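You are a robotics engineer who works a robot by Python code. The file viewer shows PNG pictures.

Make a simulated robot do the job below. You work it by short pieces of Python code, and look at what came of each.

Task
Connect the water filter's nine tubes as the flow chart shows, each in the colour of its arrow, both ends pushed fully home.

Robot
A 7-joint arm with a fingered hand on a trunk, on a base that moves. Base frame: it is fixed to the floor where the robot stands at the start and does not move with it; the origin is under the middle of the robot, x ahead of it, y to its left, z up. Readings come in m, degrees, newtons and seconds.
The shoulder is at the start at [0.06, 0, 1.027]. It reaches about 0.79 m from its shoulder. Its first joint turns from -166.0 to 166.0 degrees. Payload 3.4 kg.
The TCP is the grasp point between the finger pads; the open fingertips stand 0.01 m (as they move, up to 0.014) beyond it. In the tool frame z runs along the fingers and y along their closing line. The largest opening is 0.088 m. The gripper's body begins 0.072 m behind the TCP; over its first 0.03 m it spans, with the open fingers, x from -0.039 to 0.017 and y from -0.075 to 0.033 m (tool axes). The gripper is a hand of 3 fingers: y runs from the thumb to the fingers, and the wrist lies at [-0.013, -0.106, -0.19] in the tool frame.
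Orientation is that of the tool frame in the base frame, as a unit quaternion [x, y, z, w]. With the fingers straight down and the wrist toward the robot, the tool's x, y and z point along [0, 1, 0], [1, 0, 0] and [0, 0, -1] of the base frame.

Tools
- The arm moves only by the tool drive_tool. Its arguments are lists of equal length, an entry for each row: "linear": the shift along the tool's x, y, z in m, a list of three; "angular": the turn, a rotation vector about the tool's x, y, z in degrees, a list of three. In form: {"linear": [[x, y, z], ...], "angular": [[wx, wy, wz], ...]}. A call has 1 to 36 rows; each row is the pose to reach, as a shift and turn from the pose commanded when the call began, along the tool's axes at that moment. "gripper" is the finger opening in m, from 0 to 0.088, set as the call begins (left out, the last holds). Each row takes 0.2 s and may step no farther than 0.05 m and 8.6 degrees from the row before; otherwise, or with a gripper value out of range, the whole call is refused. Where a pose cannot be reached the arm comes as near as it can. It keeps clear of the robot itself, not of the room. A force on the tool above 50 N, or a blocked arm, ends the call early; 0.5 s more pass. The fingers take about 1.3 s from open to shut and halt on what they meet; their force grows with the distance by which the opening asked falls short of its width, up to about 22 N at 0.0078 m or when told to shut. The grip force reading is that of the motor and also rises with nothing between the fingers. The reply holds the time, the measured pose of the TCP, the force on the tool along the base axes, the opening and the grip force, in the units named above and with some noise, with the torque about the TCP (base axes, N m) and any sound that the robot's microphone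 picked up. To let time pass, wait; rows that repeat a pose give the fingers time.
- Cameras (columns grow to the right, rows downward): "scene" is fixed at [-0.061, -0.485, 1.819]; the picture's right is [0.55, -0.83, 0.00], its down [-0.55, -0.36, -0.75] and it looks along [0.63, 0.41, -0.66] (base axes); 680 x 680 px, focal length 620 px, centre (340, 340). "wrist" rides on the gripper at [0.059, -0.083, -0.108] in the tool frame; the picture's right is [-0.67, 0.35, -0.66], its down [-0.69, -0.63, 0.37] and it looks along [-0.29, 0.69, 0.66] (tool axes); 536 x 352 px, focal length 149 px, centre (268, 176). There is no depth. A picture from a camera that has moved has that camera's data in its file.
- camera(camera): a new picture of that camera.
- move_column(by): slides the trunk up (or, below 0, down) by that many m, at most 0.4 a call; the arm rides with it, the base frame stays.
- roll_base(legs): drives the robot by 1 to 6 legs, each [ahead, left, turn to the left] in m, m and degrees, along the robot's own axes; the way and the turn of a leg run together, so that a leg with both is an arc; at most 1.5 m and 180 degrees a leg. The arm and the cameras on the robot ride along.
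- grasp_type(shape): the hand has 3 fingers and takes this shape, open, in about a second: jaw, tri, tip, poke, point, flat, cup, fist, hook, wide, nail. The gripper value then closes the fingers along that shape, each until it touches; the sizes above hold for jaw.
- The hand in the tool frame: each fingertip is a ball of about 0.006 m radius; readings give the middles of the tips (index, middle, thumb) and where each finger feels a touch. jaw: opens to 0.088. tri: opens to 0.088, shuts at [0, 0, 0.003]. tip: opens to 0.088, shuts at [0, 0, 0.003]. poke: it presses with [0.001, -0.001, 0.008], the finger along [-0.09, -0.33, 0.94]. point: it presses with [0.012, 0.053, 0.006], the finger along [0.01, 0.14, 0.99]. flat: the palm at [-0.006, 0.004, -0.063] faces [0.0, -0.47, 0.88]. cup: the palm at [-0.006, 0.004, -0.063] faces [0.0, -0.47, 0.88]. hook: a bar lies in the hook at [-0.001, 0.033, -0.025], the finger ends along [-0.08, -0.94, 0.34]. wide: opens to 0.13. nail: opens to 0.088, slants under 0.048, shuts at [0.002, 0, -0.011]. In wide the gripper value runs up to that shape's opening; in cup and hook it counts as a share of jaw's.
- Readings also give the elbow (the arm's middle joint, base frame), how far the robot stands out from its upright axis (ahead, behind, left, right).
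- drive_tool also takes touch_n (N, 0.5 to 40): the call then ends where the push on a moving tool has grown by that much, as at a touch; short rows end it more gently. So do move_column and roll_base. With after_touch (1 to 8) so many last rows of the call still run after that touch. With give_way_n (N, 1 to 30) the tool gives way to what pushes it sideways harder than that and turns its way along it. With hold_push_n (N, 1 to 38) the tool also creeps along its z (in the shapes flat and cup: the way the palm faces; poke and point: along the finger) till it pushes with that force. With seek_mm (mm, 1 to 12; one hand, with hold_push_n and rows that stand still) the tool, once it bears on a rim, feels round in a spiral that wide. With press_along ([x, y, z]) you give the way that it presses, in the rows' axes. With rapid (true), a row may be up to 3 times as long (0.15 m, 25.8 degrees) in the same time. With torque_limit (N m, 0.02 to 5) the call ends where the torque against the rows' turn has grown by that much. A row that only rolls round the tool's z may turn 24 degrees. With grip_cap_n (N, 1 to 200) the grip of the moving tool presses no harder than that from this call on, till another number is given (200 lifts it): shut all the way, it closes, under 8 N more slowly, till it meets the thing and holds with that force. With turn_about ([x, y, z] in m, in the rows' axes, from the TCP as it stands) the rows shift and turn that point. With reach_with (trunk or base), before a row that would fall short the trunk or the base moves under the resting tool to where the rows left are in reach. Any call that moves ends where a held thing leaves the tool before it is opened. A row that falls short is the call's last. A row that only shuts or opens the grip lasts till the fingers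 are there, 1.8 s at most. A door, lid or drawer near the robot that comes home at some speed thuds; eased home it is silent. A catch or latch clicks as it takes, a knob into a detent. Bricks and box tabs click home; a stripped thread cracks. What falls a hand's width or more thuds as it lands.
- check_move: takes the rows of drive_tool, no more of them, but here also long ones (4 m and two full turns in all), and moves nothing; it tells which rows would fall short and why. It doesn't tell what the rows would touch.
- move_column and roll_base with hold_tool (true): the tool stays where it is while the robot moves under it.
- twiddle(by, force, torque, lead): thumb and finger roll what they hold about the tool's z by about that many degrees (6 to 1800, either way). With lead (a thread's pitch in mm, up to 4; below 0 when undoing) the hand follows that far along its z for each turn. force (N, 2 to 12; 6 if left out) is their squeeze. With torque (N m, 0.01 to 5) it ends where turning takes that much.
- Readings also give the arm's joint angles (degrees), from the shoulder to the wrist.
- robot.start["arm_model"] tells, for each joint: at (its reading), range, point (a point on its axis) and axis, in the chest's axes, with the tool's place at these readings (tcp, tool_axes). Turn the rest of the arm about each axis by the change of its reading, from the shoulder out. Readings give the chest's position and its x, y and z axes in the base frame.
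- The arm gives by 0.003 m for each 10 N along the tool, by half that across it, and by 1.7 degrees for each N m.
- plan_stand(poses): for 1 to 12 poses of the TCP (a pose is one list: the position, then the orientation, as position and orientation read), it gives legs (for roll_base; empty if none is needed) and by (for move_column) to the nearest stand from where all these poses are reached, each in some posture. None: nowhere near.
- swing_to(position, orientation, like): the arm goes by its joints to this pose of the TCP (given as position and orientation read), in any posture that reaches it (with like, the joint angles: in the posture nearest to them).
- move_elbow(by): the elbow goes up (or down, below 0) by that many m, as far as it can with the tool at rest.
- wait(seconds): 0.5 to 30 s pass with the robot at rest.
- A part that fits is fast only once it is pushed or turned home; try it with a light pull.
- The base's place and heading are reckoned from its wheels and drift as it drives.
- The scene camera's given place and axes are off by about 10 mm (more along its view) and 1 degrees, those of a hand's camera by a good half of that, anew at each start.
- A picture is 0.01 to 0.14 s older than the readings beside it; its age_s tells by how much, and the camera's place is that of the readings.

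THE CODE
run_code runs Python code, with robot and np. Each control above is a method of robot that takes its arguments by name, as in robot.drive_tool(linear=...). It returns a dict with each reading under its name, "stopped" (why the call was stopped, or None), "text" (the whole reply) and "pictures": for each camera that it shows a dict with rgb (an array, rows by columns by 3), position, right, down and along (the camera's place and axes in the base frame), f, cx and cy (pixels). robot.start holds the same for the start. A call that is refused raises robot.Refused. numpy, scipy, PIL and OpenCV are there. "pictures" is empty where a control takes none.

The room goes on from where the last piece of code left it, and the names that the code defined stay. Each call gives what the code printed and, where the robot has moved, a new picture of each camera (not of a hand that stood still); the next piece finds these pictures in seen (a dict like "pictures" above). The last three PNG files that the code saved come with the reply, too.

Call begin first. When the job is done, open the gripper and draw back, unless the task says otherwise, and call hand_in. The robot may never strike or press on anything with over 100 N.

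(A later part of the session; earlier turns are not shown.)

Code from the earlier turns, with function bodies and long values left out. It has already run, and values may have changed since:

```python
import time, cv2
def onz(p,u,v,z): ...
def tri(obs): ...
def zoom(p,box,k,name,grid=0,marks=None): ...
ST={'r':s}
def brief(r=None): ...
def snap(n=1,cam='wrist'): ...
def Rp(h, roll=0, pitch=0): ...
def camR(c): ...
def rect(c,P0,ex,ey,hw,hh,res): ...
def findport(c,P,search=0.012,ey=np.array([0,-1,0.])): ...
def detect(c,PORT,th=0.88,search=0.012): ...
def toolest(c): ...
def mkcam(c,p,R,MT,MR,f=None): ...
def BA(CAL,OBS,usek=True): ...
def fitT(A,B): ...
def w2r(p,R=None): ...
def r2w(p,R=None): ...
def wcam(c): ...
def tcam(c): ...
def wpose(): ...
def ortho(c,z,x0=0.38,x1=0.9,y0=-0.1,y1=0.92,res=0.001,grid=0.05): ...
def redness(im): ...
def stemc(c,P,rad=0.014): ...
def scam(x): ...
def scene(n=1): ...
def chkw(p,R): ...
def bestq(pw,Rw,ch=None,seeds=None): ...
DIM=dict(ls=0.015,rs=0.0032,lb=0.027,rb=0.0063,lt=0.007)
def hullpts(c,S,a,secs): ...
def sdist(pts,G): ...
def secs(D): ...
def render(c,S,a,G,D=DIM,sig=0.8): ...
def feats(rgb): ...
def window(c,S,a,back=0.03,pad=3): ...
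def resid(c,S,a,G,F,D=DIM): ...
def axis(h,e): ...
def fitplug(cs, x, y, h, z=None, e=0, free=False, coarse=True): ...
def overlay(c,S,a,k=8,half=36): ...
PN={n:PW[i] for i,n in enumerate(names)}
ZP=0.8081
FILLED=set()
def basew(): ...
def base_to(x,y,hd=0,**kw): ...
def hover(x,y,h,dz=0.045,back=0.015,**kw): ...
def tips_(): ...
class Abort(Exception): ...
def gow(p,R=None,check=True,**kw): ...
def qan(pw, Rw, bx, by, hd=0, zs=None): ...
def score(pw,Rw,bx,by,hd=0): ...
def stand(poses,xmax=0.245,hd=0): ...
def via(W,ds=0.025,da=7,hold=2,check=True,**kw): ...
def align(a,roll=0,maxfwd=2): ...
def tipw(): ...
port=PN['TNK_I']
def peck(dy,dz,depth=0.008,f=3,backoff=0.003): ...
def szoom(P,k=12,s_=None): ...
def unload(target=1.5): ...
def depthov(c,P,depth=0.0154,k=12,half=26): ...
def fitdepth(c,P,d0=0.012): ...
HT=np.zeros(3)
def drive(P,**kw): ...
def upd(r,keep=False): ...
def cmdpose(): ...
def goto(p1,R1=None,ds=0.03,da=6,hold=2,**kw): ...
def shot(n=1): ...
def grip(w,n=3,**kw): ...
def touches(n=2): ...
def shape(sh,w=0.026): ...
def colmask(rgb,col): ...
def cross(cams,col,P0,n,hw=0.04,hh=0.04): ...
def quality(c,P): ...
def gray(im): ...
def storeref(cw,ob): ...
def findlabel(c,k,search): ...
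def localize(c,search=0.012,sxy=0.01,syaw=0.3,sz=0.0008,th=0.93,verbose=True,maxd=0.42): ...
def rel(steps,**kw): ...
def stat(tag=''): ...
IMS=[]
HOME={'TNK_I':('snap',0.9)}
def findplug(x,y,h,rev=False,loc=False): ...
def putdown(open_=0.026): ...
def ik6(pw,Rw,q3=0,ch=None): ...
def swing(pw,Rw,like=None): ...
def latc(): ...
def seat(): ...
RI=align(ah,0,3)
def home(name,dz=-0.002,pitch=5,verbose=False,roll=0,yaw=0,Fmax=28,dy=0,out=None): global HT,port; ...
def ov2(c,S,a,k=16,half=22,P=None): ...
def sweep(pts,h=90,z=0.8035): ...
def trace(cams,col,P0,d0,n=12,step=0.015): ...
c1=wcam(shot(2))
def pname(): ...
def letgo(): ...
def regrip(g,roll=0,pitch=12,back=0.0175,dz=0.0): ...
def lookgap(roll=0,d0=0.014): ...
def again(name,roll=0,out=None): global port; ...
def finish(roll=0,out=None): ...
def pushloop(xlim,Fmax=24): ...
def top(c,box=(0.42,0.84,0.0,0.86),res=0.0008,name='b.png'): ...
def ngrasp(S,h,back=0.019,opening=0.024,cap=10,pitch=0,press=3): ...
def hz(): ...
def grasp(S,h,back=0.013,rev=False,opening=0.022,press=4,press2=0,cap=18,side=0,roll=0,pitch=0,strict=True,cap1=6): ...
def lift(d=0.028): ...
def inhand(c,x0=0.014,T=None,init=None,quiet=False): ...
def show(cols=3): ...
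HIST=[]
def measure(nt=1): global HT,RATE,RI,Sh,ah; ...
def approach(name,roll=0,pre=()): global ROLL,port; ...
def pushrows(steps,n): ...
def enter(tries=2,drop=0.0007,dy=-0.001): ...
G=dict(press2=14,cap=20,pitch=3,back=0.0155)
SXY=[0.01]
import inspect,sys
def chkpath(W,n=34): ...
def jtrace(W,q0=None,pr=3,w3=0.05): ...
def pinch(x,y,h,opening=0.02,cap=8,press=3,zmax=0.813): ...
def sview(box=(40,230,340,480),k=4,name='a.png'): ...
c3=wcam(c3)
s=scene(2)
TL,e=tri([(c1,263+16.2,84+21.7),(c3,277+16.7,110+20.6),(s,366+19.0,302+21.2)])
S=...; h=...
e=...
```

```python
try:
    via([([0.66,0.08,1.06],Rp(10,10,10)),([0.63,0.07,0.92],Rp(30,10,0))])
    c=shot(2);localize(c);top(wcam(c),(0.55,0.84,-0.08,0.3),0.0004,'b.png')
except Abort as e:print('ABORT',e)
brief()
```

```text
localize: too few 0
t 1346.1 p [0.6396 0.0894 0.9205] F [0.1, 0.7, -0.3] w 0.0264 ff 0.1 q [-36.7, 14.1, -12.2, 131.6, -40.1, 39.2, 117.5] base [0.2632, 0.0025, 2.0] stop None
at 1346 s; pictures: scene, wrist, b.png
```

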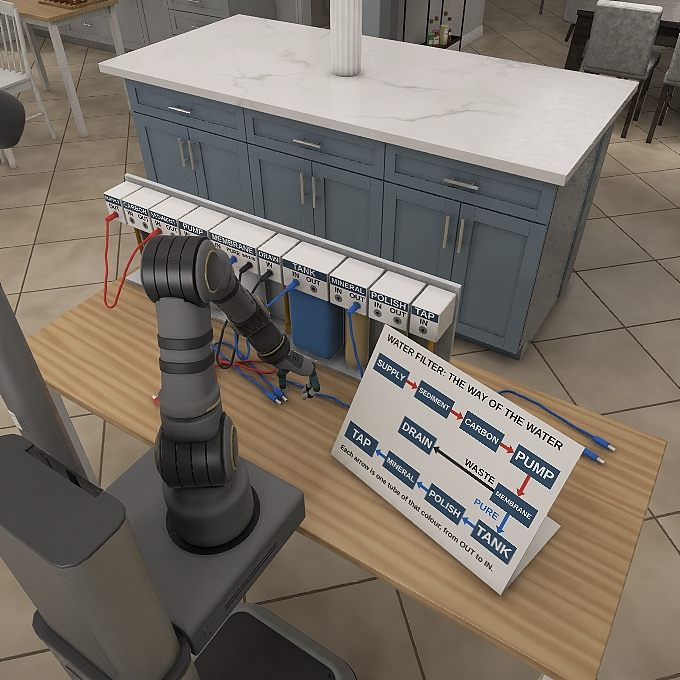

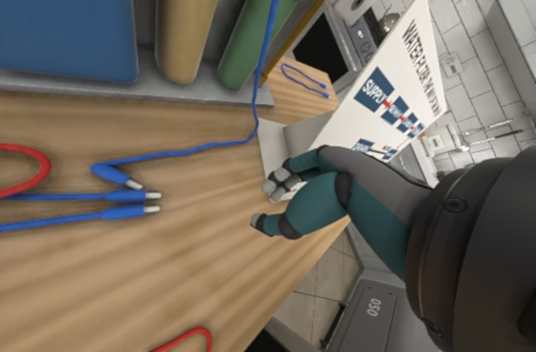

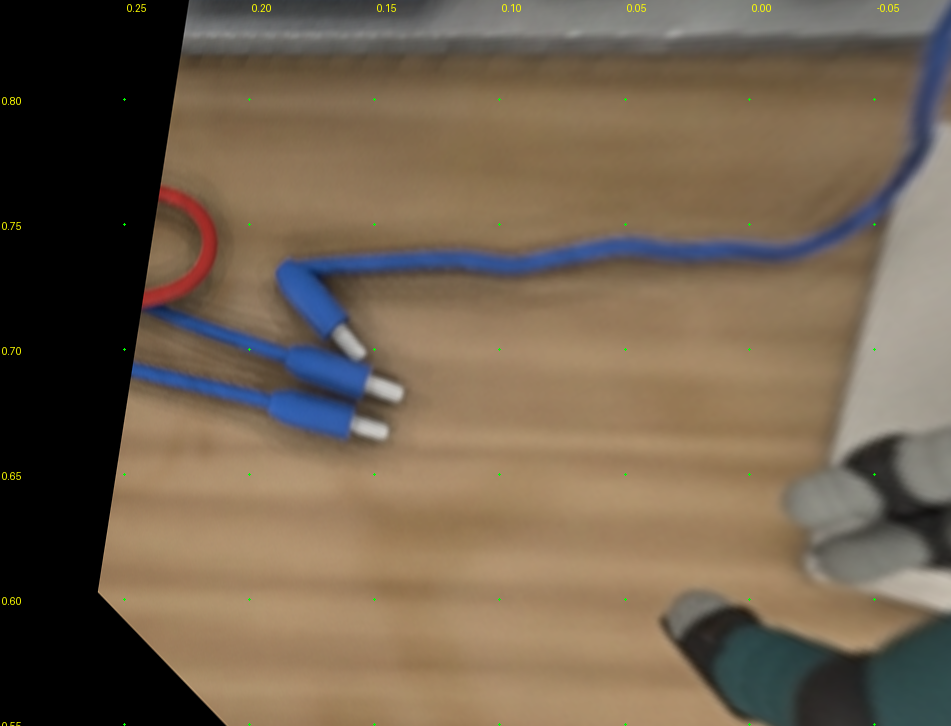

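```python
try:
    gow([0.70,0.10,0.88],Rp(90,0,3))
    pinch(0.7345,0.112,90);lift(0.03)
    via([([0.72,0.11,0.89],Rp(95,0,3),0.015),([0.645,0.085,0.88],Rp(128,8,3),0.015)],hold=4)
    IMS.append(snap()['rgb'][:,92:444])
    via([([0.647,0.078,0.858],Rp(128,5,3),0.008),([0.655,0.04,0.815],Rp(128,0,3),0.008)]);grip(0.05,3)
    via([([0.655,0.04,0.87],Rp(128,0,3),0.015),([0.62,0.06,0.89],Rp(90,5,0))]);shape('tri',0.025)
    c=shot(2);top(wcam(c),(0.5,0.84,-0.08,0.3),0.0004,'b.png')
except Abort as e:print('ABORT',e)
brief();show()
```

```text
z 0.8099
shut 0.0001 7.9 [None, [-0.0102, 0.0022, 0.0109], None]
ABORT would fall short: row 10, 11 (row 10: joint 4 at its end (1 is at the shoulder); short by 0.008 m and 6.0 degrees; the last pose is in reach with the trunk moved by -0.1 m; with reach_with the robot looks for a place from which the rows are in reach)
fingertips at the last pose, as now bent (base frame): [[0.662, 0.085, 0.882], [0.663, 0.071, 0.883], [0.6, 0.077, 0.889]]
t 1367.4 p [0.6699 0.0618 0.817 ] F [0.0, 0.3, -0.7] w 0.0506 ff 0.0 q [61.3, 58.5, 50.4, 130.5, -144.7, 9.4, 73.8] base [0.2632, 0.0025, 2.0] stop None
at 1368 s; pictures: scene, wrist, a.png
```

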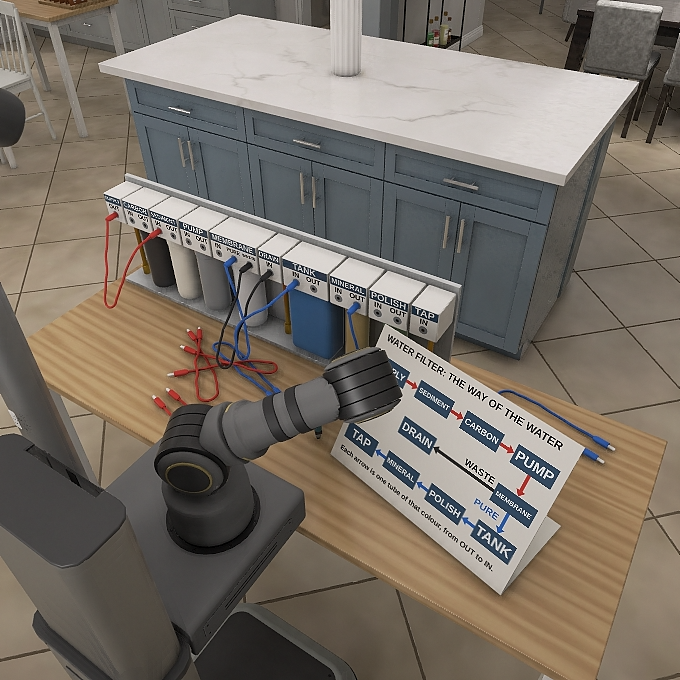

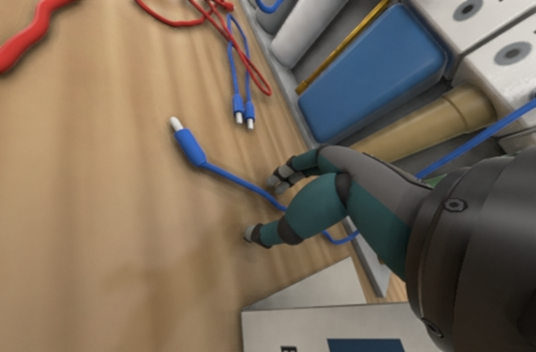

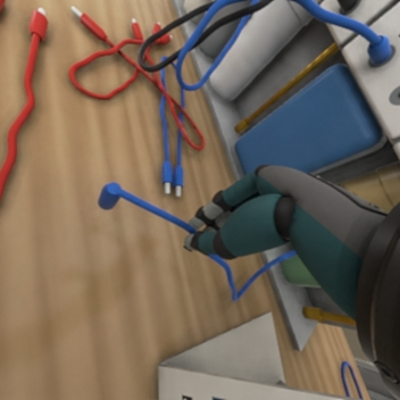

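```python
try:
    via([([0.655,0.04,0.87],Rp(128,0,3),0.015),([0.66,0.06,0.93],Rp(110,15,3))]);shape('tri',0.010)
    base_to(0.22,-0.01)
    swing(np.array([0.70,0.06,1.05]),Rp(0,5,10));brief()
    c=shot(2);localize(c)
    via([([0.725,0.0,1.06],Rp(0,0,10))]);c=shot(1);localize(c)
    via([([0.768,-0.005,1.025],Rp(0,0,0))]);c=shot(1);localize(c)
    for p in ([0.787,-0.01,1.025],[0.787,-0.06,1.025],[0.787,-0.1065,1.023]):
        r=gow(p,Rp(0,0,0),ds=0.005,touch_n=2.5);brief()
        if r['stopped']:break
        IMS.append(np.array(zoom(scene(),(340,260,460,380),4,None)))
except Abort as e:print('ABORT',e)
brief();show()
```

```text
base [ 0.219 -0.008 -0.252] None
t 1381.7 p [0.7126 0.0819 1.0531] F [-0.4, -0.5, 0.3] w 0.0103 ff 0.1 q [-21.6, 17.5, 1.9, 99.2, -35.6, 72.0, 129.9] base [0.2339, -0.0063, 2.2] stop None
loc ports [13, 15, 16, 17] labels [13, 15, 16, 17] d [ 0.1 -0.7 -0.3  0. ] rms 0.77 yaw 2.46
loc ports [13, 15, 16, 17] labels [15, 16] d [-0.   0.1  1.4  0. ] rms 1.05 yaw 2.49
localize: too few 0
t 1388.4 p [0.8008 0.0157 1.0273] F [-0.3, 0.4, -0.2] w 0.0103 ff 0.1 q [-13.4, 42.1, -2.0, 67.5, -35.2, 80.9, 110.6] base [0.2339, -0.0064, 2.2] stop None
t 1391.0 p [ 0.8044 -0.0354  1.027 ] F [-0.4, -0.1, 0.7] w 0.0103 ff 0.0 q [-8.8, 40.2, -3.7, 70.6, -35.4, 76.4, 106.4] base [0.2339, -0.0064, 2.2] stop None
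t 1393.7 p [ 0.8056 -0.0809  1.024 ] F [0.5, 0.0, -0.3] w 0.0103 ff 0.0 q [-4.5, 39.6, -5.3, 72.3, -35.5, 72.1, 102.6] base [0.2339, -0.0064, 2.2] stop None
t 1393.7 p [ 0.8056 -0.0809  1.024 ] F [0.5, 0.0, -0.3] w 0.0103 ff 0.0 q [-4.5, 39.6, -5.3, 72.3, -35.5, 72.1, 102.6] base [0.2339, -0.0064, 2.2] stop None
at 1394 s; pictures: scene, wrist, a.png
```

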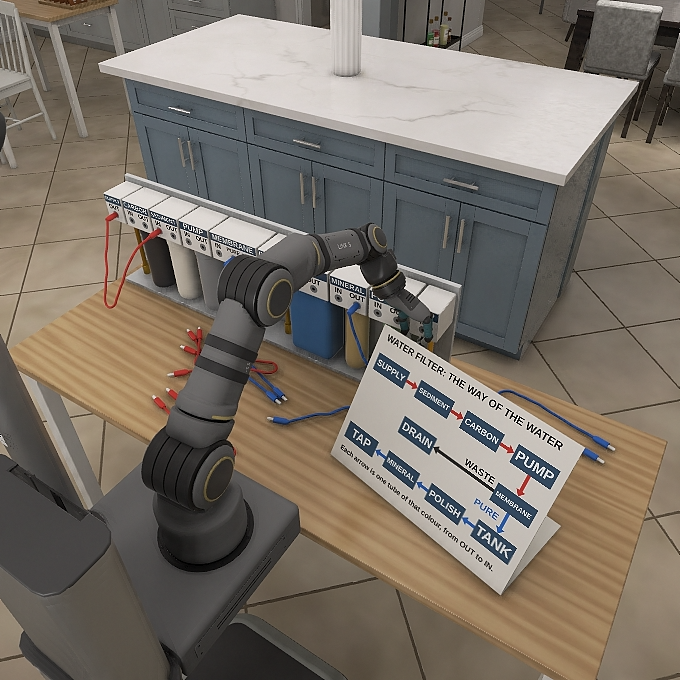

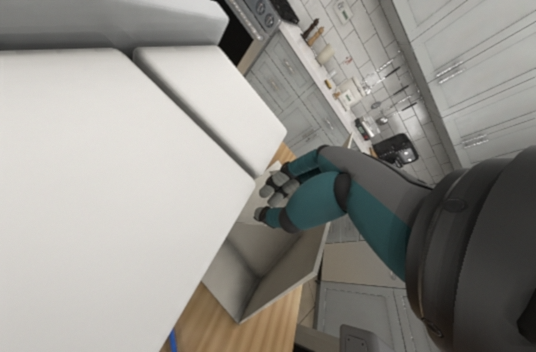

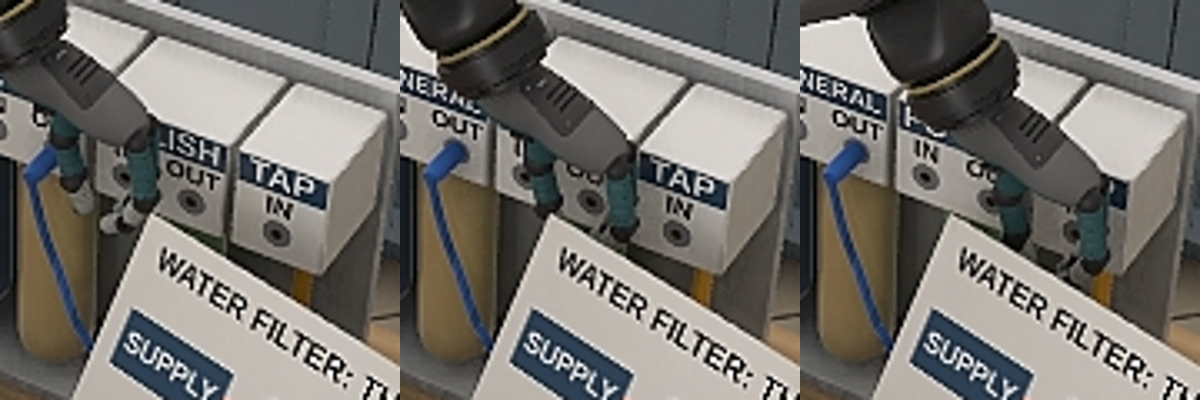

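```python
def behind(): return port[1]<-0.03
def approach(name,roll=0,pre=()):
    global port,ROLL
    port=PN[name];ROLL=roll;HIST.clear();y=max(port[1],0.0 if behind() else -1)
    via(list(pre)+[([0.725,y,1.028],Rp(0,roll,10),0.03)],da=8);c=snap()
    x=localize(c,sxy=SXY[0])
    if x is None:raise Abort('no localization')
    S_,a_,_=inhand(c);t_=S_+a_*DIM['ls'];HIST.append((ST['r']['time'],0.78*t_[1]-0.62*t_[2]))
    via([([0.768,y-0.003*behind(),1.025],Rp(0,roll))]);measure()
def enter(tries=2,drop=0.0007,dy=-0.001):
    for k in range(tries):
        if k:
            if behind():
                p=wpose()[0];xs=port[0]-HT[0]-0.007
                via([([xs,p[1],1.024],Rp(0,ROLL),0.006),([xs,-0.008,1.025],Rp(0,ROLL),0.02),([0.768,-0.003,1.025],Rp(0,ROLL),0.02)],check=False)
            else:via([([0.768,port[1],1.025],Rp(0,ROLL),0.02)],check=False)
            measure()
        A=port+[0,dy,-drop-RATE*(4 if behind() else 2.5)]-RI@HT;print('rate',round(RATE*1000,2))
        X=(-0.020,-0.012,-0.007,-0.004,-0.002,0,0.002,0.004,0.006,0.009)
        if behind():
            via([([A[0]-0.007,-0.008,A[2]],RI,0.01),(A+[-0.007,0,0],RI,0.015)],check=False,hold=2);X=X[2:];stat('slid')
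        drive([w2r(A+[x,0,0],RI) for x in X],touch_n=4);d=stat('t %.1f try'%ST['r']['time'])
        for j in range(4):
            if ST['r']['width']<0.003:raise Abort('lost plug')
            if d[0]>4.5:return True
            f=np.array(ST['r'].get('mean force') or ST['r']['wrist_force'])
            if d[0]>2.2:lat=np.clip(f[1:]*0.0005,-0.001,0.001);n=6
            elif np.hypot(d[1],d[2])>1.5:lat=np.clip(-d[1:]*0.0006,-0.0015,0.0015);n=4
            else:lat=np.array([0.0003,0.0013]);n=4
            pushrows([[0,*lat/2],[0,*lat],[0,*lat],[0,*lat]],n);d=stat('  on')
        if d[0]>4.5:return True
    raise Abort('hole not found')
def lookpos(): return port+[-0.047,0,0.052 if behind() else 0.04]
def lookgap(roll=0,d0=0.014):
    p,R=wpose()
    via([(np.r_[min(p[0],port[0]-0.022),p[1],port[2]+(0.034 if behind() else 0.024)],Rp(0,roll,12),0.01),(lookpos(),Rp(0,roll,22))],check=False)
    c=wcam(snap(2));g,im=fitdepth(c,port,d0);IMS.append(im);return g
def repush(roll,g):
    via([(port+[-0.026,0,0.034 if behind() else 0.022],Rp(0,roll,12),0.01)]);regrip(max(0,g-0.0007),roll);heard=pushloop(-0.0125,19);letgo();return heard
def finish(roll=0,out=None):
    n=pname();FILLED.add(n)
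    heard=pushloop(-0.0185,10);letgo()
    regrip(0.001 if heard else 0.005,roll);heard=pushloop(-0.0115,19) or heard;letgo()
    g=lookgap(roll)
    if not heard and g<0.009:
        heard=repush(roll,g);g=lookgap(roll)
    HOME[n]=(heard,round(float(g)*1000,1));print(n,HOME[n])
    gow(out or ([0.765,port[1],1.12] if port[1]<0.02 else [0.72,port[1],1.09]),Rp(0,roll,15))
def again(name,roll=0,out=None):
    global port
    port=PN[name]
    gow(lookpos(),Rp(0,roll,22),gripper=0.025);g,im=fitdepth(wcam(snap(2)),port,0.013);IMS.append(im)
    heard=repush(roll,g)
    g=lookgap(roll);HOME[name]=(heard or HOME.get(name,[None])[0],round(float(g)*1000,1));print(name,HOME[name])
    gow(out or ([0.765,port[1],1.12] if port[1]<0.02 else [0.72,port[1],1.09]),Rp(0,roll,15))
try:
    via([([0.787,-0.1065,1.11],Rp(0,0,10),0.015),([0.70,0.04,1.10],Rp(10,10,10)),([0.63,0.08,0.95],Rp(60,20,3))],gripper=0.025)
    u=onz(scene(),273,420,ZP);print(u)
    S,h=findplug(0.607,0.122,98);brief()
    print(chkpath([([0.607,0.107,0.81],Rp(h,0,3)),([0.607,0.107,0.84],Rp(h,0,3)),([0.665,0.06,0.95],Rp(45,12,10)),([0.725,0.0,1.028],Rp(0,0,10)),([0.787,0.0,1.022],Rp(0,0,0)),([0.81,-0.1065,1.022],Rp(0,0,0))])[:200])
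except Abort as e:print('ABORT',e)
show()
```

```text
[0.6197 0.1311 0.8081]
plug [0.5911 0.1202 0.8081] 112.2 0.28
t 1401.1 p [0.6228 0.1045 0.8492] F [-0.5, -0.7, -0.1] w 0.0252 ff 0.1 q [2.7, 27.4, 18.3, 143.0, -159.0, 28.1, 160.4] base [0.2339, -0.0063, 2.2] stop None
every row is in reach
fingertips at the last pose, as now bent (base frame): [[0.836, -0.097, 1.02], [0.822, -0.098, 1.02], [0.827, -0.06, 1.021]]
at 1401 s; pictures: scene, wrist, a.png
```

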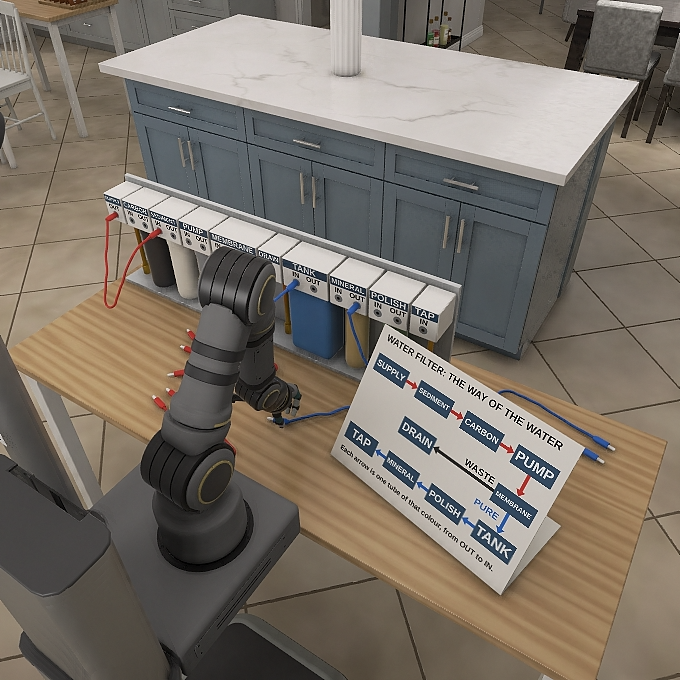

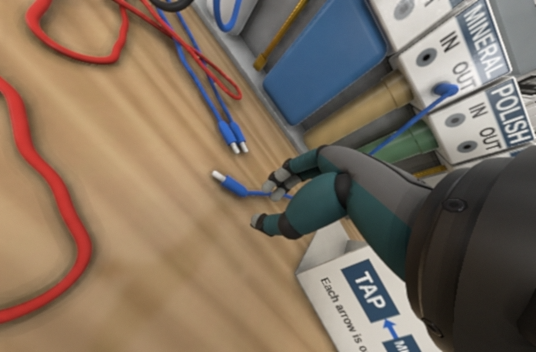

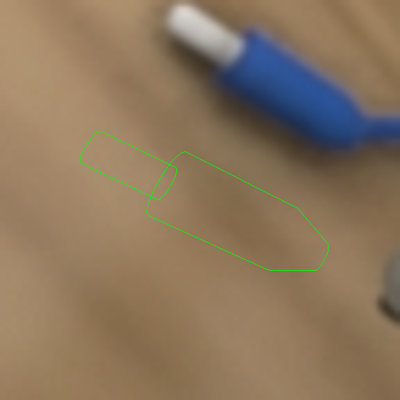

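```python
def coarse(c,x,y,h,col,dr=0.03,dh=40):
    res=0.001;hw=dr+0.035;best=(-9,)
    for hh in np.arange(h-dh,h+dh+1,5):
        a=axis(hh,0);n=np.array([-a[1],a[0],0]);im=rect(c,[x,y,ZP],a,n,hw,hw,res)
        M=colmask(im,col).astype(np.float32);f=im.astype(np.float32);Wt=np.clip((f.min(-1)/(f.max(-1)+1)-0.68)/0.2,0,1)*np.clip((f.min(-1)-100)/50,0,1)
        K1=np.zeros((61,61),np.float32);K2=K1.copy();K1[21:40,8:30]=-0.5;K1[25:36,8:30]=1;K1[25:36,34:46]=-0.6;K2[28:33,33:44]=1
        sc=cv2.filter2D(M,-1,K1)/242+0.7*cv2.filter2D(Wt.astype(np.float32),-1,K2)/55
        yy,xx=np.mgrid[:sc.shape[0],:sc.shape[1]]*res-hw;sc=sc-((xx**2+yy**2)/dr**2)*0.1-9*(xx**2+yy**2>dr**2)
        j,k=np.unravel_index(sc.argmax(),sc.shape)
        if sc[j,k]>best[0]:best=(sc[j,k],np.array([x,y,ZP])+a*xx[j,k]+n*yy[j,k],hh)
    return best
def findplug(x,y,h,rev=False,loc=False,col=None,dr=0.025,dh=35):
    if rev:gow(np.array([x,y,ZP+0.04])+axis(h,0)*0.024,Rp(h+180))
    else:hover(x,y,h,0.04,0.035)
    c=shot(2)
    if loc:localize(c)
    c=wcam(c)
    if col:
        sc,P,h=coarse(c,x,y,h,col,dr,dh);x,y=P[:2];print('coarse %.2f'%sc,P,h)
        if sc<0.6:raise Abort('plug not seen')
    S,h,e,rm=fitplug([c],x,y,h);print('plug',S,round(h,1),round(rm,2));IMS.append(overlay(c,S,axis(h,e)))
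    return S,h
try:
    S,h=findplug(0.617,0.122,100,col='b',loc=True);brief()
    print(chkpath([(S-axis(h,0)*0.0155,Rp(h,0,3)),(S-axis(h,0)*0.0155+[0,0,0.03],Rp(h,0,3)),([0.665,0.06,0.95],Rp(45,12,10)),([0.725,0.0,1.028],Rp(0,0,10)),([0.787,0.0,1.022],Rp(0,0,0)),([0.81,-0.1065,1.022],Rp(0,0,0))])[:200])
except Abort as e:print('ABORT',e)
show()
```

```text
loc ports [13, 15, 16] labels [13, 15] d [-1.   0.  -1.   0.1] rms 0.56 yaw 2.61
coarse 1.51 [0.6234 0.1289 0.8081] 105
plug [0.6228 0.131  0.8081] 107.9 1.02
t 1402.2 p [0.6313 0.1066 0.8494] F [-1.0, 0.3, 0.4] w 0.0252 ff 0.1 q [6.0, 28.8, 20.5, 140.9, -159.8, 26.9, 157.5] base [0.2339, -0.0064, 2.2] stop None
every row is in reach
fingertips at the last pose, as now bent (base frame): [[0.839, -0.098, 1.019], [0.825, -0.098, 1.019], [0.83, -0.061, 1.02]]
at 1402 s; pictures: scene, wrist, a.png
```

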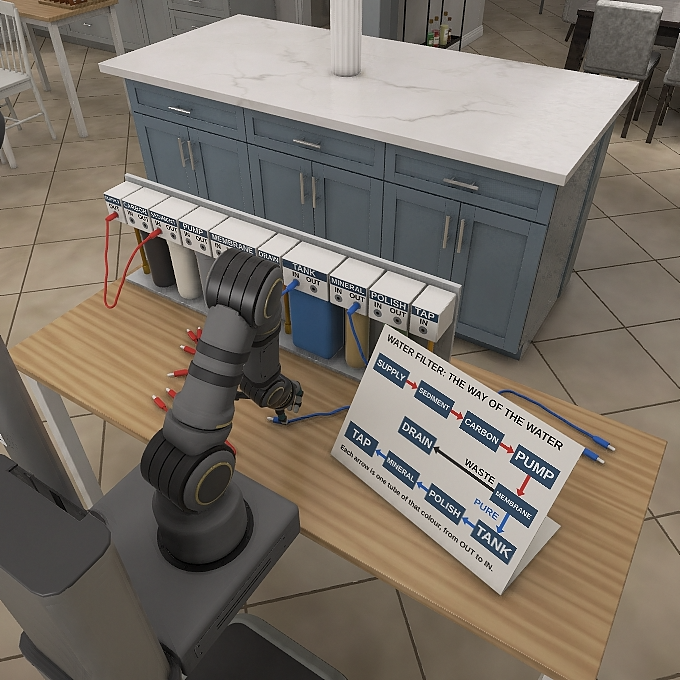

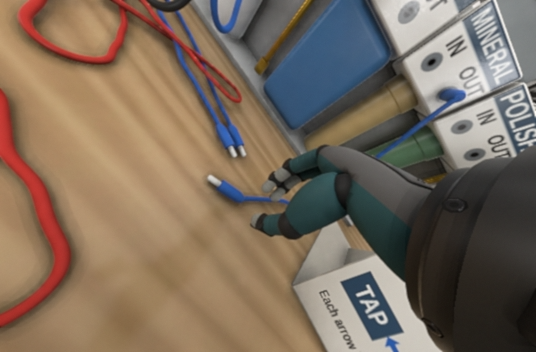

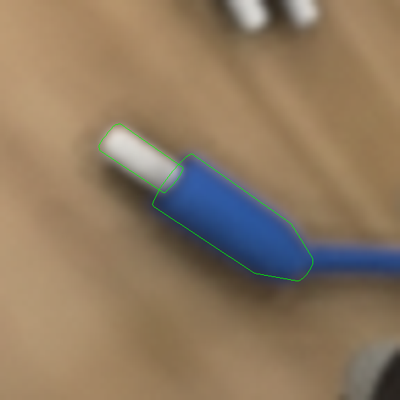

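```python
try:
    grasp(S,h,**G);lift()
    approach('TAP',0,pre=[([0.665,0.07,0.95],Rp(45,12,10))])
    enter();finish(0)
except Abort as e:print('ABORT',e)
brief();show()
```

```text
dz 3.3 -> 1.3 Fz 13 shut 0.0076 20.5 [[7.1, 6.8, 3.1], [-4.6, 6.2, 3.4], [1.3, -8.0, 2.0]]
loc ports [15, 16, 17] labels [16, 17] d [ 0.   0.9  0.7 -0.3] rms 0.65 yaw 2.3
t 1414.6 inhand: back 15.5 y 0.1 z 4.9 yaw 3.2 pitch 6.8 score 0.07 tip [30.7  1.8  8.6]
t 1416.6 inhand: back 15.6 y -0.3 z 4.1 yaw 2.4 pitch 7.4 score 0.09 tip [30.7  1.   8.1]
rate 0.0
STOPPED: stopped in row 11: the held thing left the tool; the commanded pose is now the measured one
ABORT stopped in row 11: the held thing left the tool; the commanded pose is now the measured one
t 1419.4 p [ 0.8045 -0.0817  1.0263] F [-0.7, -0.5, -0.1] w 0.0 ff 7.2 q [24.6, 37.7, 36.4, 83.4, -62.9, 73.7, 119.4] base [0.2339, -0.0064, 2.2] stop stopped in row 11: the held thing left the tool; the commanded pose is now the measured one
at 1420 s; pictures: scene, wrist, a.png
```

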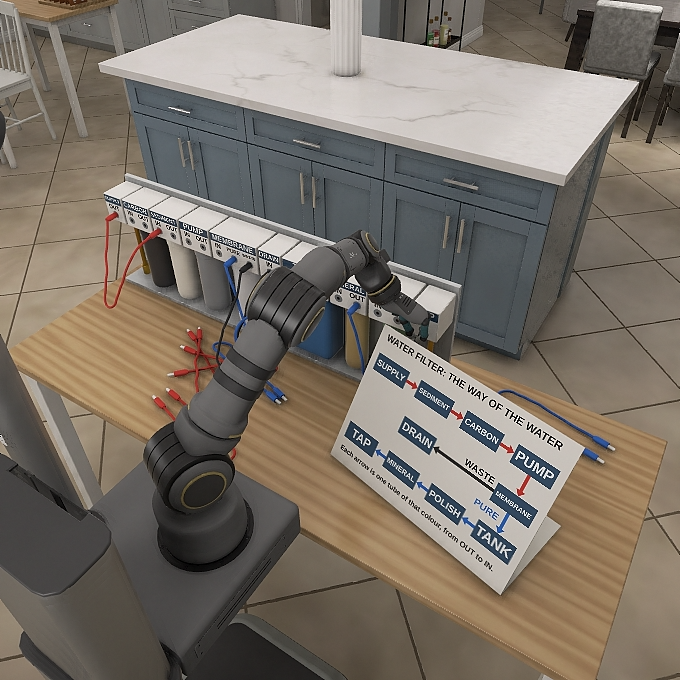

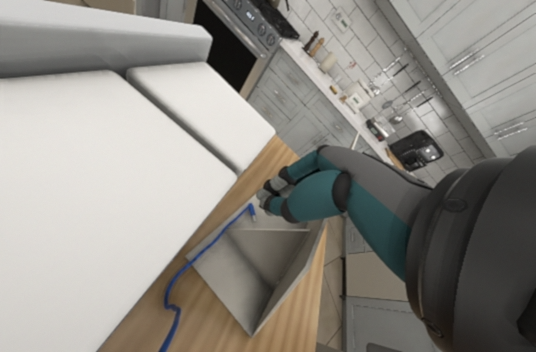

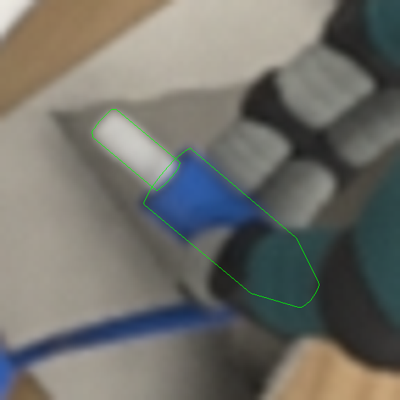

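```python
try:
    grip(0.025,2)
    via([([0.787,-0.1065,1.11],Rp(0,0,10),0.015),([0.74,-0.02,1.11],Rp(0,10,10))]);c1=shot(2);localize(c1);c1=wcam(c1)
    via([([0.70,0.07,1.06],Rp(10,10,10)),([0.68,0.08,0.92],Rp(10,10,10))]);c2=shot(2);c2=wcam(c2)
    top(c1,(0.6,0.86,-0.25,0.15),0.0005,'a.png');top(c2,(0.6,0.86,-0.25,0.15),0.0005,'b.png')
except Abort as e:print('ABORT',e)
brief()
```

```text
loc ports [13, 15] labels [13] d [ 0.6 -1.3 -1.3  0.2] rms 0.29 yaw 2.45
t 1428.8 p [0.6908 0.1012 0.9189] F [0.1, -0.2, -1.1] w 0.025 ff 0.0 q [12.4, 33.6, 41.6, 114.3, -64.2, 58.5, 151.0] base [0.2339, -0.0064, 2.2] stop None
at 1429 s; pictures: scene, wrist, a.png, b.png
```

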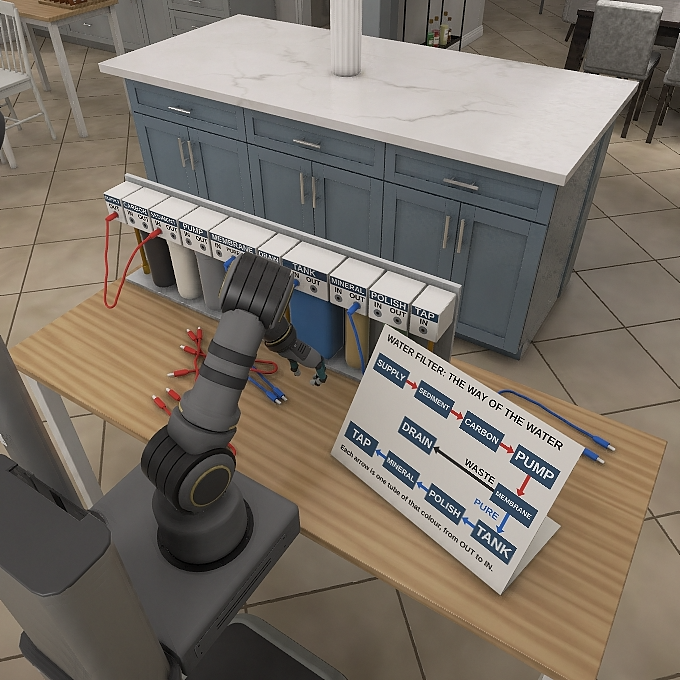

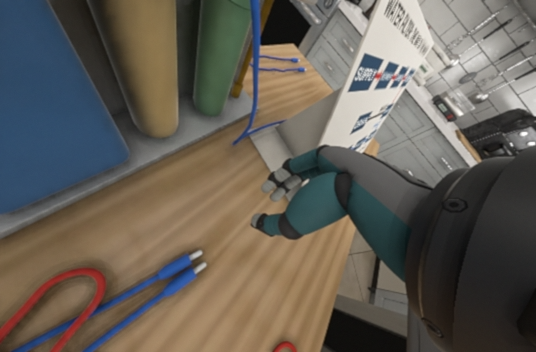

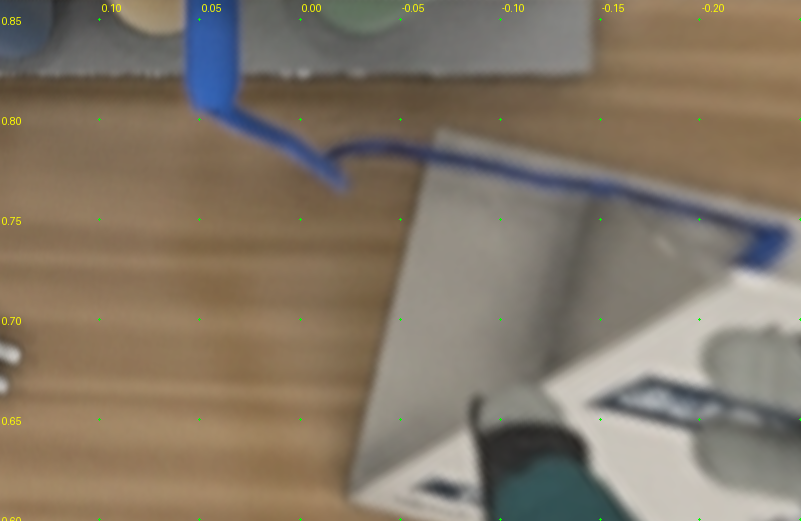

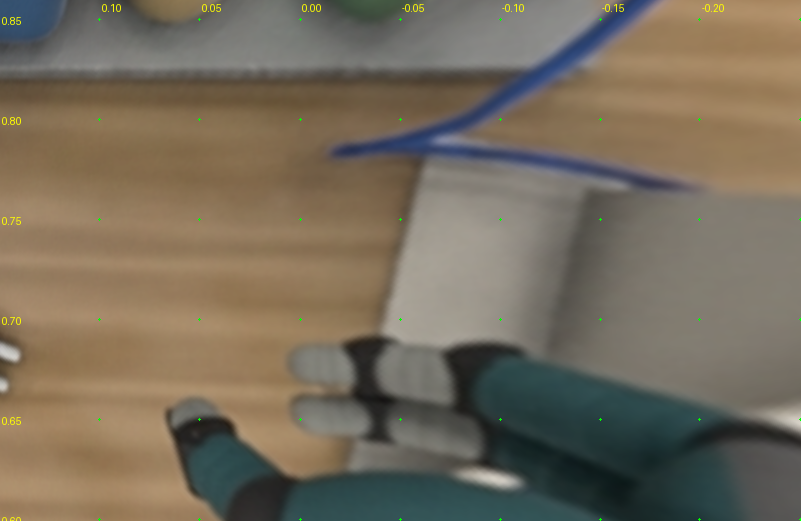

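```python
s=scene(2)
for z in (0.98,0.95,0.92,0.89,0.86,0.84,0.825):
    P,q=cross([c1,c2],'b',[0.775,0.015,z],[0.001,0.001,1],0.04,0.04);P2,q2=cross([c1,c2,s],'b',[0.775,0.015,z],[0.001,0.001,1],0.04,0.04);print(P.round(4),round(q,2),P2.round(4),round(q2,2))
for hh in (-15,-25):
  for pt in (50,60):
    print(hh,pt,[None if q is None else q.round(0).tolist() for q3 in (0,-25) for q in [ik6(np.array([0.77,0.01,0.87]),Rp(hh,0,pt),q3)]],(np.array([0.77,0.01,0.87])+Rp(hh,0,pt)@[-0.013,-0.106,-0.19]).round(3),(np.array([0.77,0.01,0.87])+Rp(hh,0,pt)@[0.059,-0.083,-0.108]).round(3))
```

```text
[0.7845 0.0217 0.98  ] 0.61 [0.7845 0.0217 0.98  ] 0.63
[0.7789 0.009  0.95  ] 0.44 [0.7789 0.009  0.95  ] 0.52
[ 0.7739 -0.0002  0.92  ] 0.32 [ 0.7739 -0.0009  0.92  ] 0.39
[0.8054 0.0412 0.8899] 0.14 [ 0.7785 -0.0006  0.89  ] 0.18
[ 0.7725 -0.0094  0.86  ] 0.29 [ 0.7725 -0.0094  0.86  ] 0.12
[ 0.7757 -0.009   0.84  ] 0.33 [ 0.7757 -0.009   0.84  ] 0.13
[ 0.7789 -0.0108  0.825 ] 0.29 [ 0.7789 -0.0108  0.825 ] 0.12
-15 50 [[-24.0, 54.0, 0.0, 100.0, -81.0, 60.0, -148.0], [-45.0, 58.0, -25.0, 100.0, -61.0, 45.0, -154.0]] [0.649 0.152 0.982] [0.748 0.102 0.985]
-15 60 [[-25.0, 58.0, 0.0, 100.0, -89.0, 65.0, -133.0], [-48.0, 62.0, -25.0, 100.0, -70.0, 48.0, -137.0]] [0.632 0.157 0.954] [0.73  0.107 0.975]
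-25 50 [[-25.0, 58.0, 0.0, 90.0, -69.0, 66.0, -152.0], [-44.0, 62.0, -25.0, 90.0, -47.0, 53.0, -161.0]] [0.675 0.171 0.982] [0.764 0.104 0.985]
-25 60 [[-26.0, 62.0, 0.0, 90.0, -77.0, 70.0, -139.0], [-47.0, 66.0, -25.0, 90.0, -55.0, 56.0, -146.0]] [0.66  0.178 0.954] [0.747 0.112 0.975]
at 1429 s; pictures: none, as the robot has not moved
```

```python
try:
    shape('jaw',0.03)
    gow([0.66,0.08,1.02],Rp(10,10,10))
    Rq=Rp(-8,0,35);T=np.array([0.774,-0.001,0.90])
    for q3 in (0,-20,-35):print(ik6(T,Rq,q3))
    P0=T-Rq[:,2]*0.04+[-0.025,0.012,-0.01]
    swing(np.array([0.68,0.07,1.02]),Rp(0,10,15),like=ik6(np.array([0.68,0.07,1.02]),Rp(0,10,15),-35));brief()
    print(chkpath([([0.69,0.05,0.94],Rq),(P0,Rq),(T,Rq)]))
except Abort as e:print('ABORT',e)
```

```text
None
None
[-47.4705  50.3223 -35.     101.8602 -41.3778  35.799  168.8788]
t 1436.1 p [0.6906 0.0909 1.0253] F [0.7, -0.7, -0.1] w 0.0296 ff 0.1 q [-53.9, 14.5, -32.7, 111.8, -27.3, 56.4, 130.8] base [0.2339, -0.0064, 2.2] stop None
every row is in reach
fingertips at the last pose, as now bent (base frame): [[0.794, 0.002, 0.9], [0.782, 0.003, 0.892], [0.794, 0.045, 0.897]]
at 1436 s; pictures: scene, wrist
```

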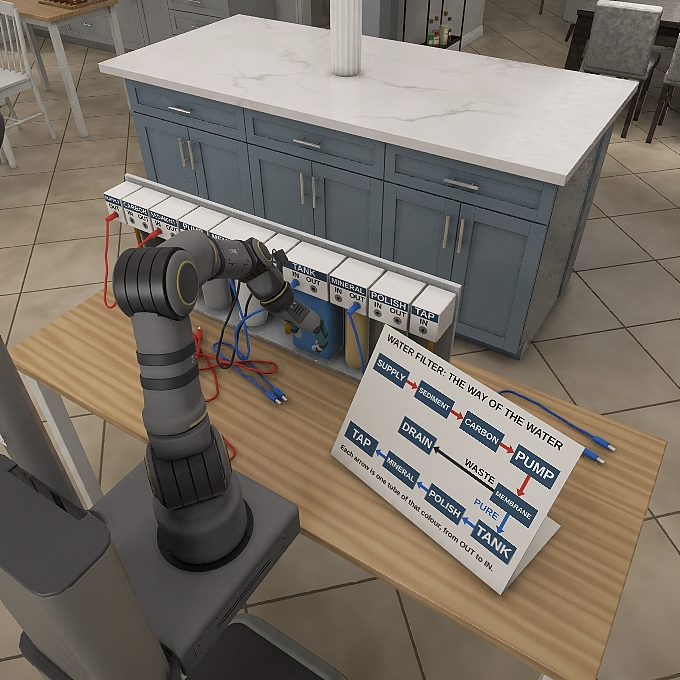

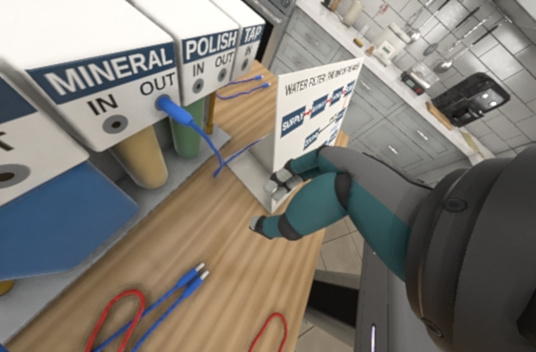

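```python
try:
    c=shot(2);localize(c);c3=wcam(c)
    T=np.array([0.774,-0.004,0.885])
    via([([0.70,0.06,0.92],Rq)])
    r=gow([0.745,0.012,0.885],Rq,ds=0.006,touch_n=2.5);brief()
    c4=wcam(shot(2))
    for z in (0.92,0.90,0.885,0.87,0.85):print(cross([c1,c2,c3,c4],'b',[0.775,0.0,z],[0.001,0.001,1],0.02,0.02))
except Abort as e:print('ABORT',e)
```

```text
loc ports [13, 15, 16, 17] labels [13, 15, 16, 17] d [-1.3  0.7  1.9 -0. ] rms 0.97 yaw 2.42
t 1442.6 p [0.758  0.0362 0.8856] F [0.1, 0.1, -0.4] w 0.0296 ff 0.2 q [-64.6, 59.6, -50.4, 107.2, -15.5, 29.1, 156.0] base [0.2339, -0.0064, 2.2] stop None
(array([ 0.7743, -0.0007,  0.92  ]), 0.3660457868486658)
(array([ 0.7722, -0.0049,  0.9   ]), 0.27093846869861044)
(array([ 0.7718, -0.0117,  0.885 ]), 0.18028077054778874)
(array([ 0.7718, -0.0081,  0.87  ]), 0.3032244665045154)
(array([ 0.7746, -0.0081,  0.85  ]), 0.3586569733322735)
at 1443 s; pictures: scene, wrist
```

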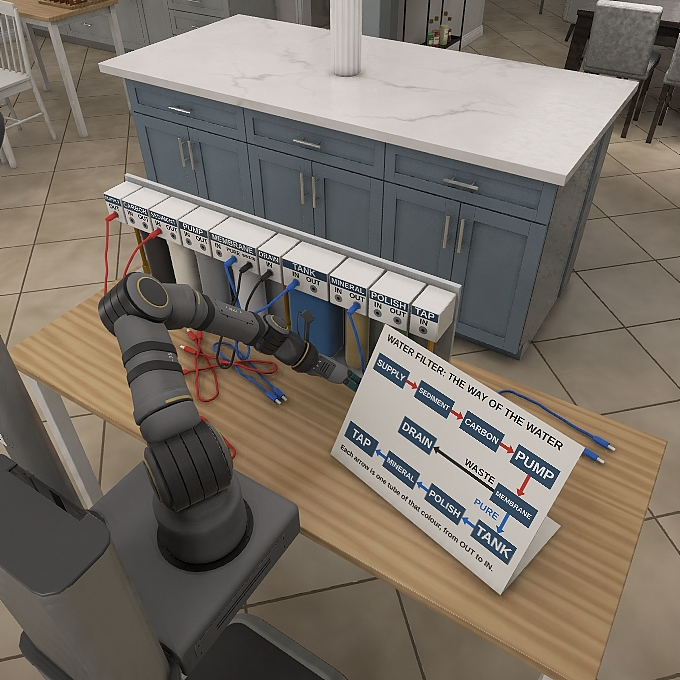

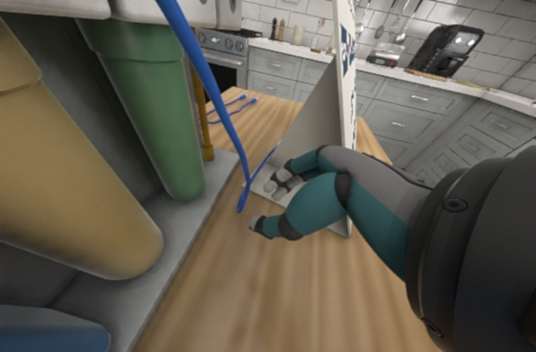

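```python
try:
    r=gow([0.754,-0.002,0.885],Rq,ds=0.005,touch_n=2.5)
    if r['stopped']:raise Abort('touch')
    r=gow([0.775,-0.004,0.884],Rq,ds=0.005,touch_n=2.5)
    if r['stopped']:raise Abort('touch')
    IMS.append(hz());r=grip(0.0,3,grip_cap_n=7);print(r['width'],r['finger_force'],r.get('touch'));IMS.append(hz())
    via([([0.772,0.045,0.882],Rq,0.01),([0.725,0.115,0.91],Rp(-8,5,35),0.01)],touch_n=4);IMS.append(hz())
except Abort as e:print('ABORT',e)
brief();show()
```

```text
0.0 7.4 None
ABORT stopped in row 15: the force on the tool changed by as much as was asked; the commanded pose now lies on the row's line, as far along as the tool got
t 1454.3 p [0.7365 0.1327 0.9123] F [1.7, -2.4, 1.8] w 0.0 ff 7.2 q [-74.7, 54.0, -49.7, 104.3, -12.8, 38.4, 157.1] base [0.2339, -0.0064, 2.2] stop stopped in row 15: the force on the tool changed by as much as was asked; the commanded pose now lies on the row's line, as far along as the tool got
at 1454 s; pictures: scene, wrist, a.png
```

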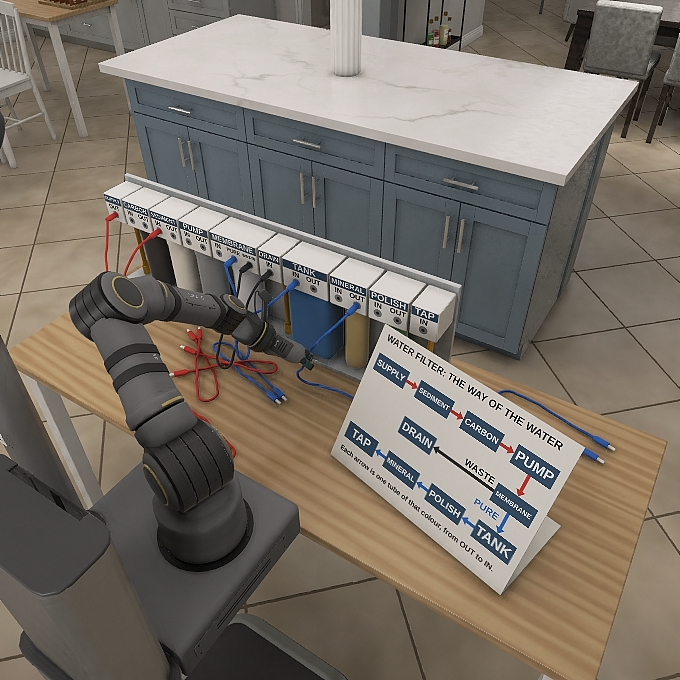

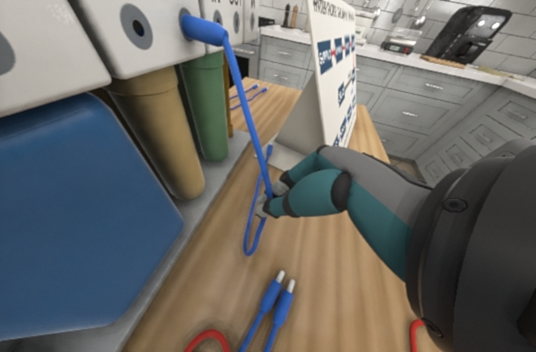

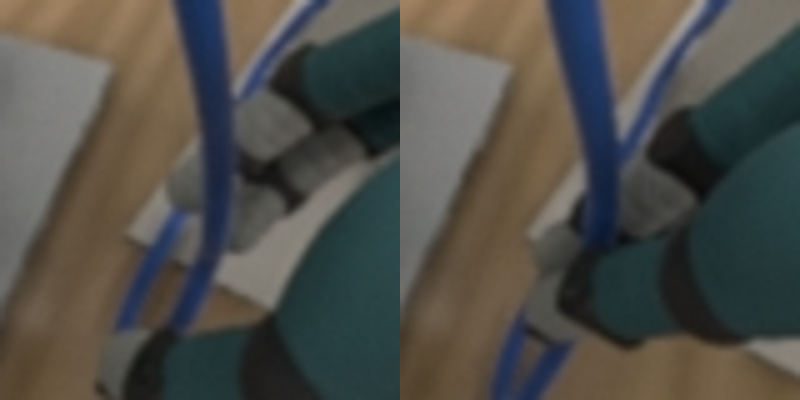

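```python
try:
    via([([0.742,0.10,0.898],Rp(-8,5,35),0.01)]);grip(0.05,3)
    via([([0.69,0.11,0.91],Rp(-8,5,35),0.015),([0.66,0.09,0.94],Rp(15,15,5))])
    c2=wcam(shot(2));top(c2,(0.6,0.86,-0.2,0.2),0.0005,'b.png');top(scene(2),(0.6,0.86,-0.2,0.2),0.0005,'a.png')
except Abort as e:print('ABORT',e)
brief()
```

```text
t 1460.1 p [0.669  0.1113 0.9435] F [0.4, 0.2, 0.7] w 0.0483 ff 0.1 q [-60.2, 26.1, -41.7, 115.4, -7.6, 42.5, 103.1] base [0.2339, -0.0064, 2.2] stop None
at 1460 s; pictures: scene, wrist, b.png, a.png
```

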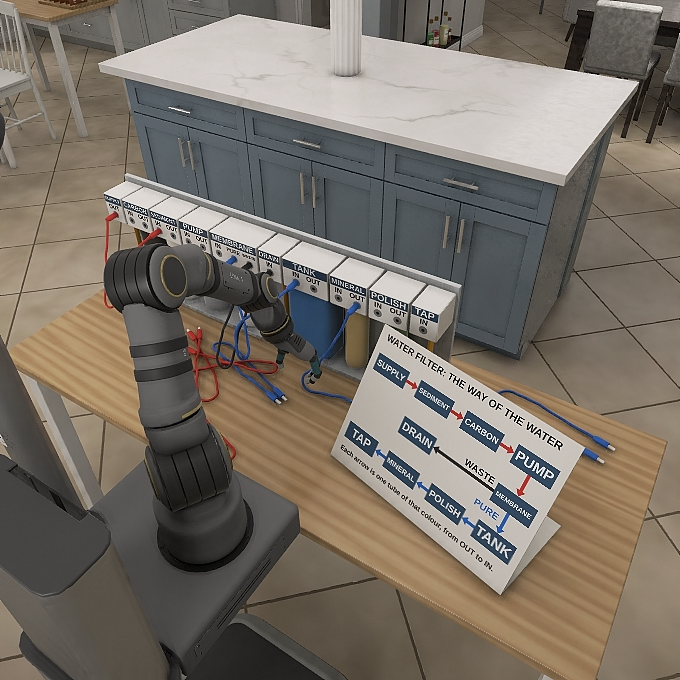

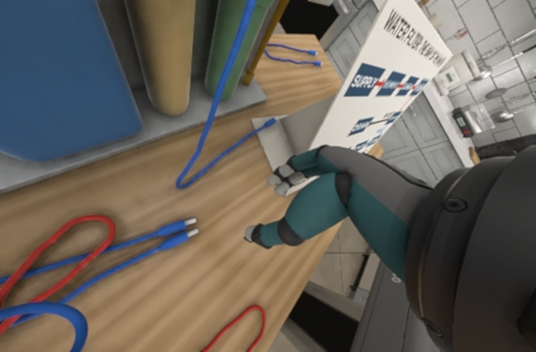

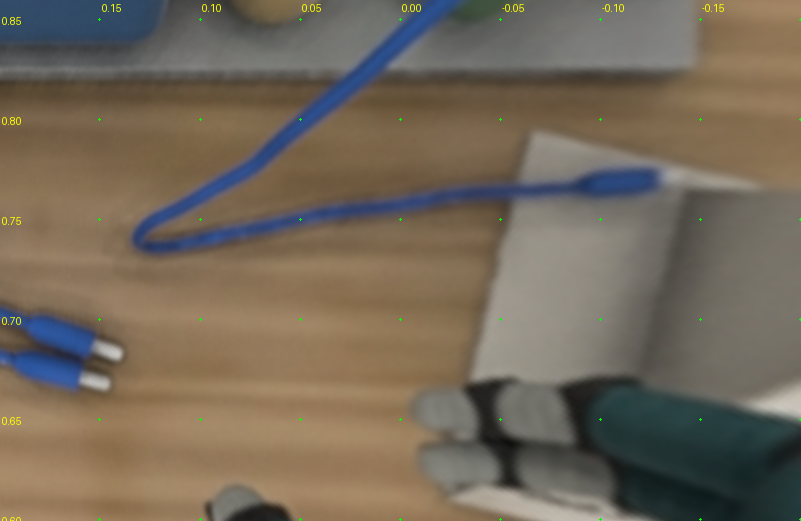

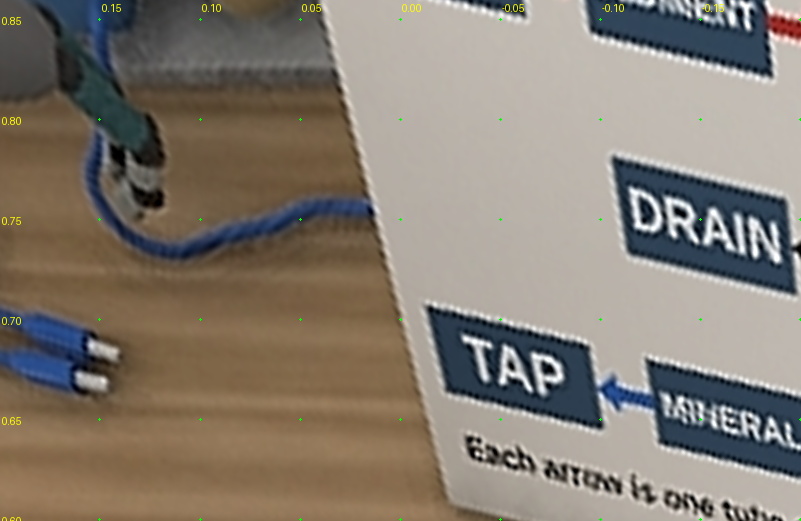

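```python
try:
    via([([0.70,0.06,0.90],Rp(95,10,3)),([0.745,0.035,0.86],Rp(98,0,3),0.015)],gripper=0.02,touch_n=4)
    pinch(0.754,0.028,98);lift(0.025)
    via([([0.74,0.09,0.875],Rp(95,10,-5),0.012),([0.725,0.135,0.885],Rp(70,20,-5),0.012)],hold=3);brief()
    IMS.append(snap()['rgb'][:,92:444]);sview((200,280,400,460),5,'b.png')
except Abort as e:print('ABORT',e)
brief();show()
```

```text
z 0.8088
shut 0.0 8.0 [None, [-0.0081, 0.0028, 0.0107], None]
t 1477.6 p [0.7312 0.1592 0.8847] F [0.6, 0.2, 1.2] w 0.0 ff 8.2 q [-39.2, 43.5, -22.9, 93.0, 1.1, 37.0, 41.3] base [0.2339, -0.0064, 2.2] stop None
t 1477.6 p [0.7312 0.1592 0.8847] F [0.6, 0.2, 1.2] w 0.0 ff 8.2 q [-39.2, 43.5, -22.9, 93.0, 1.1, 37.0, 41.3] base [0.2339, -0.0064, 2.2] stop None
at 1478 s; pictures: scene, wrist, b.png, a.png
```

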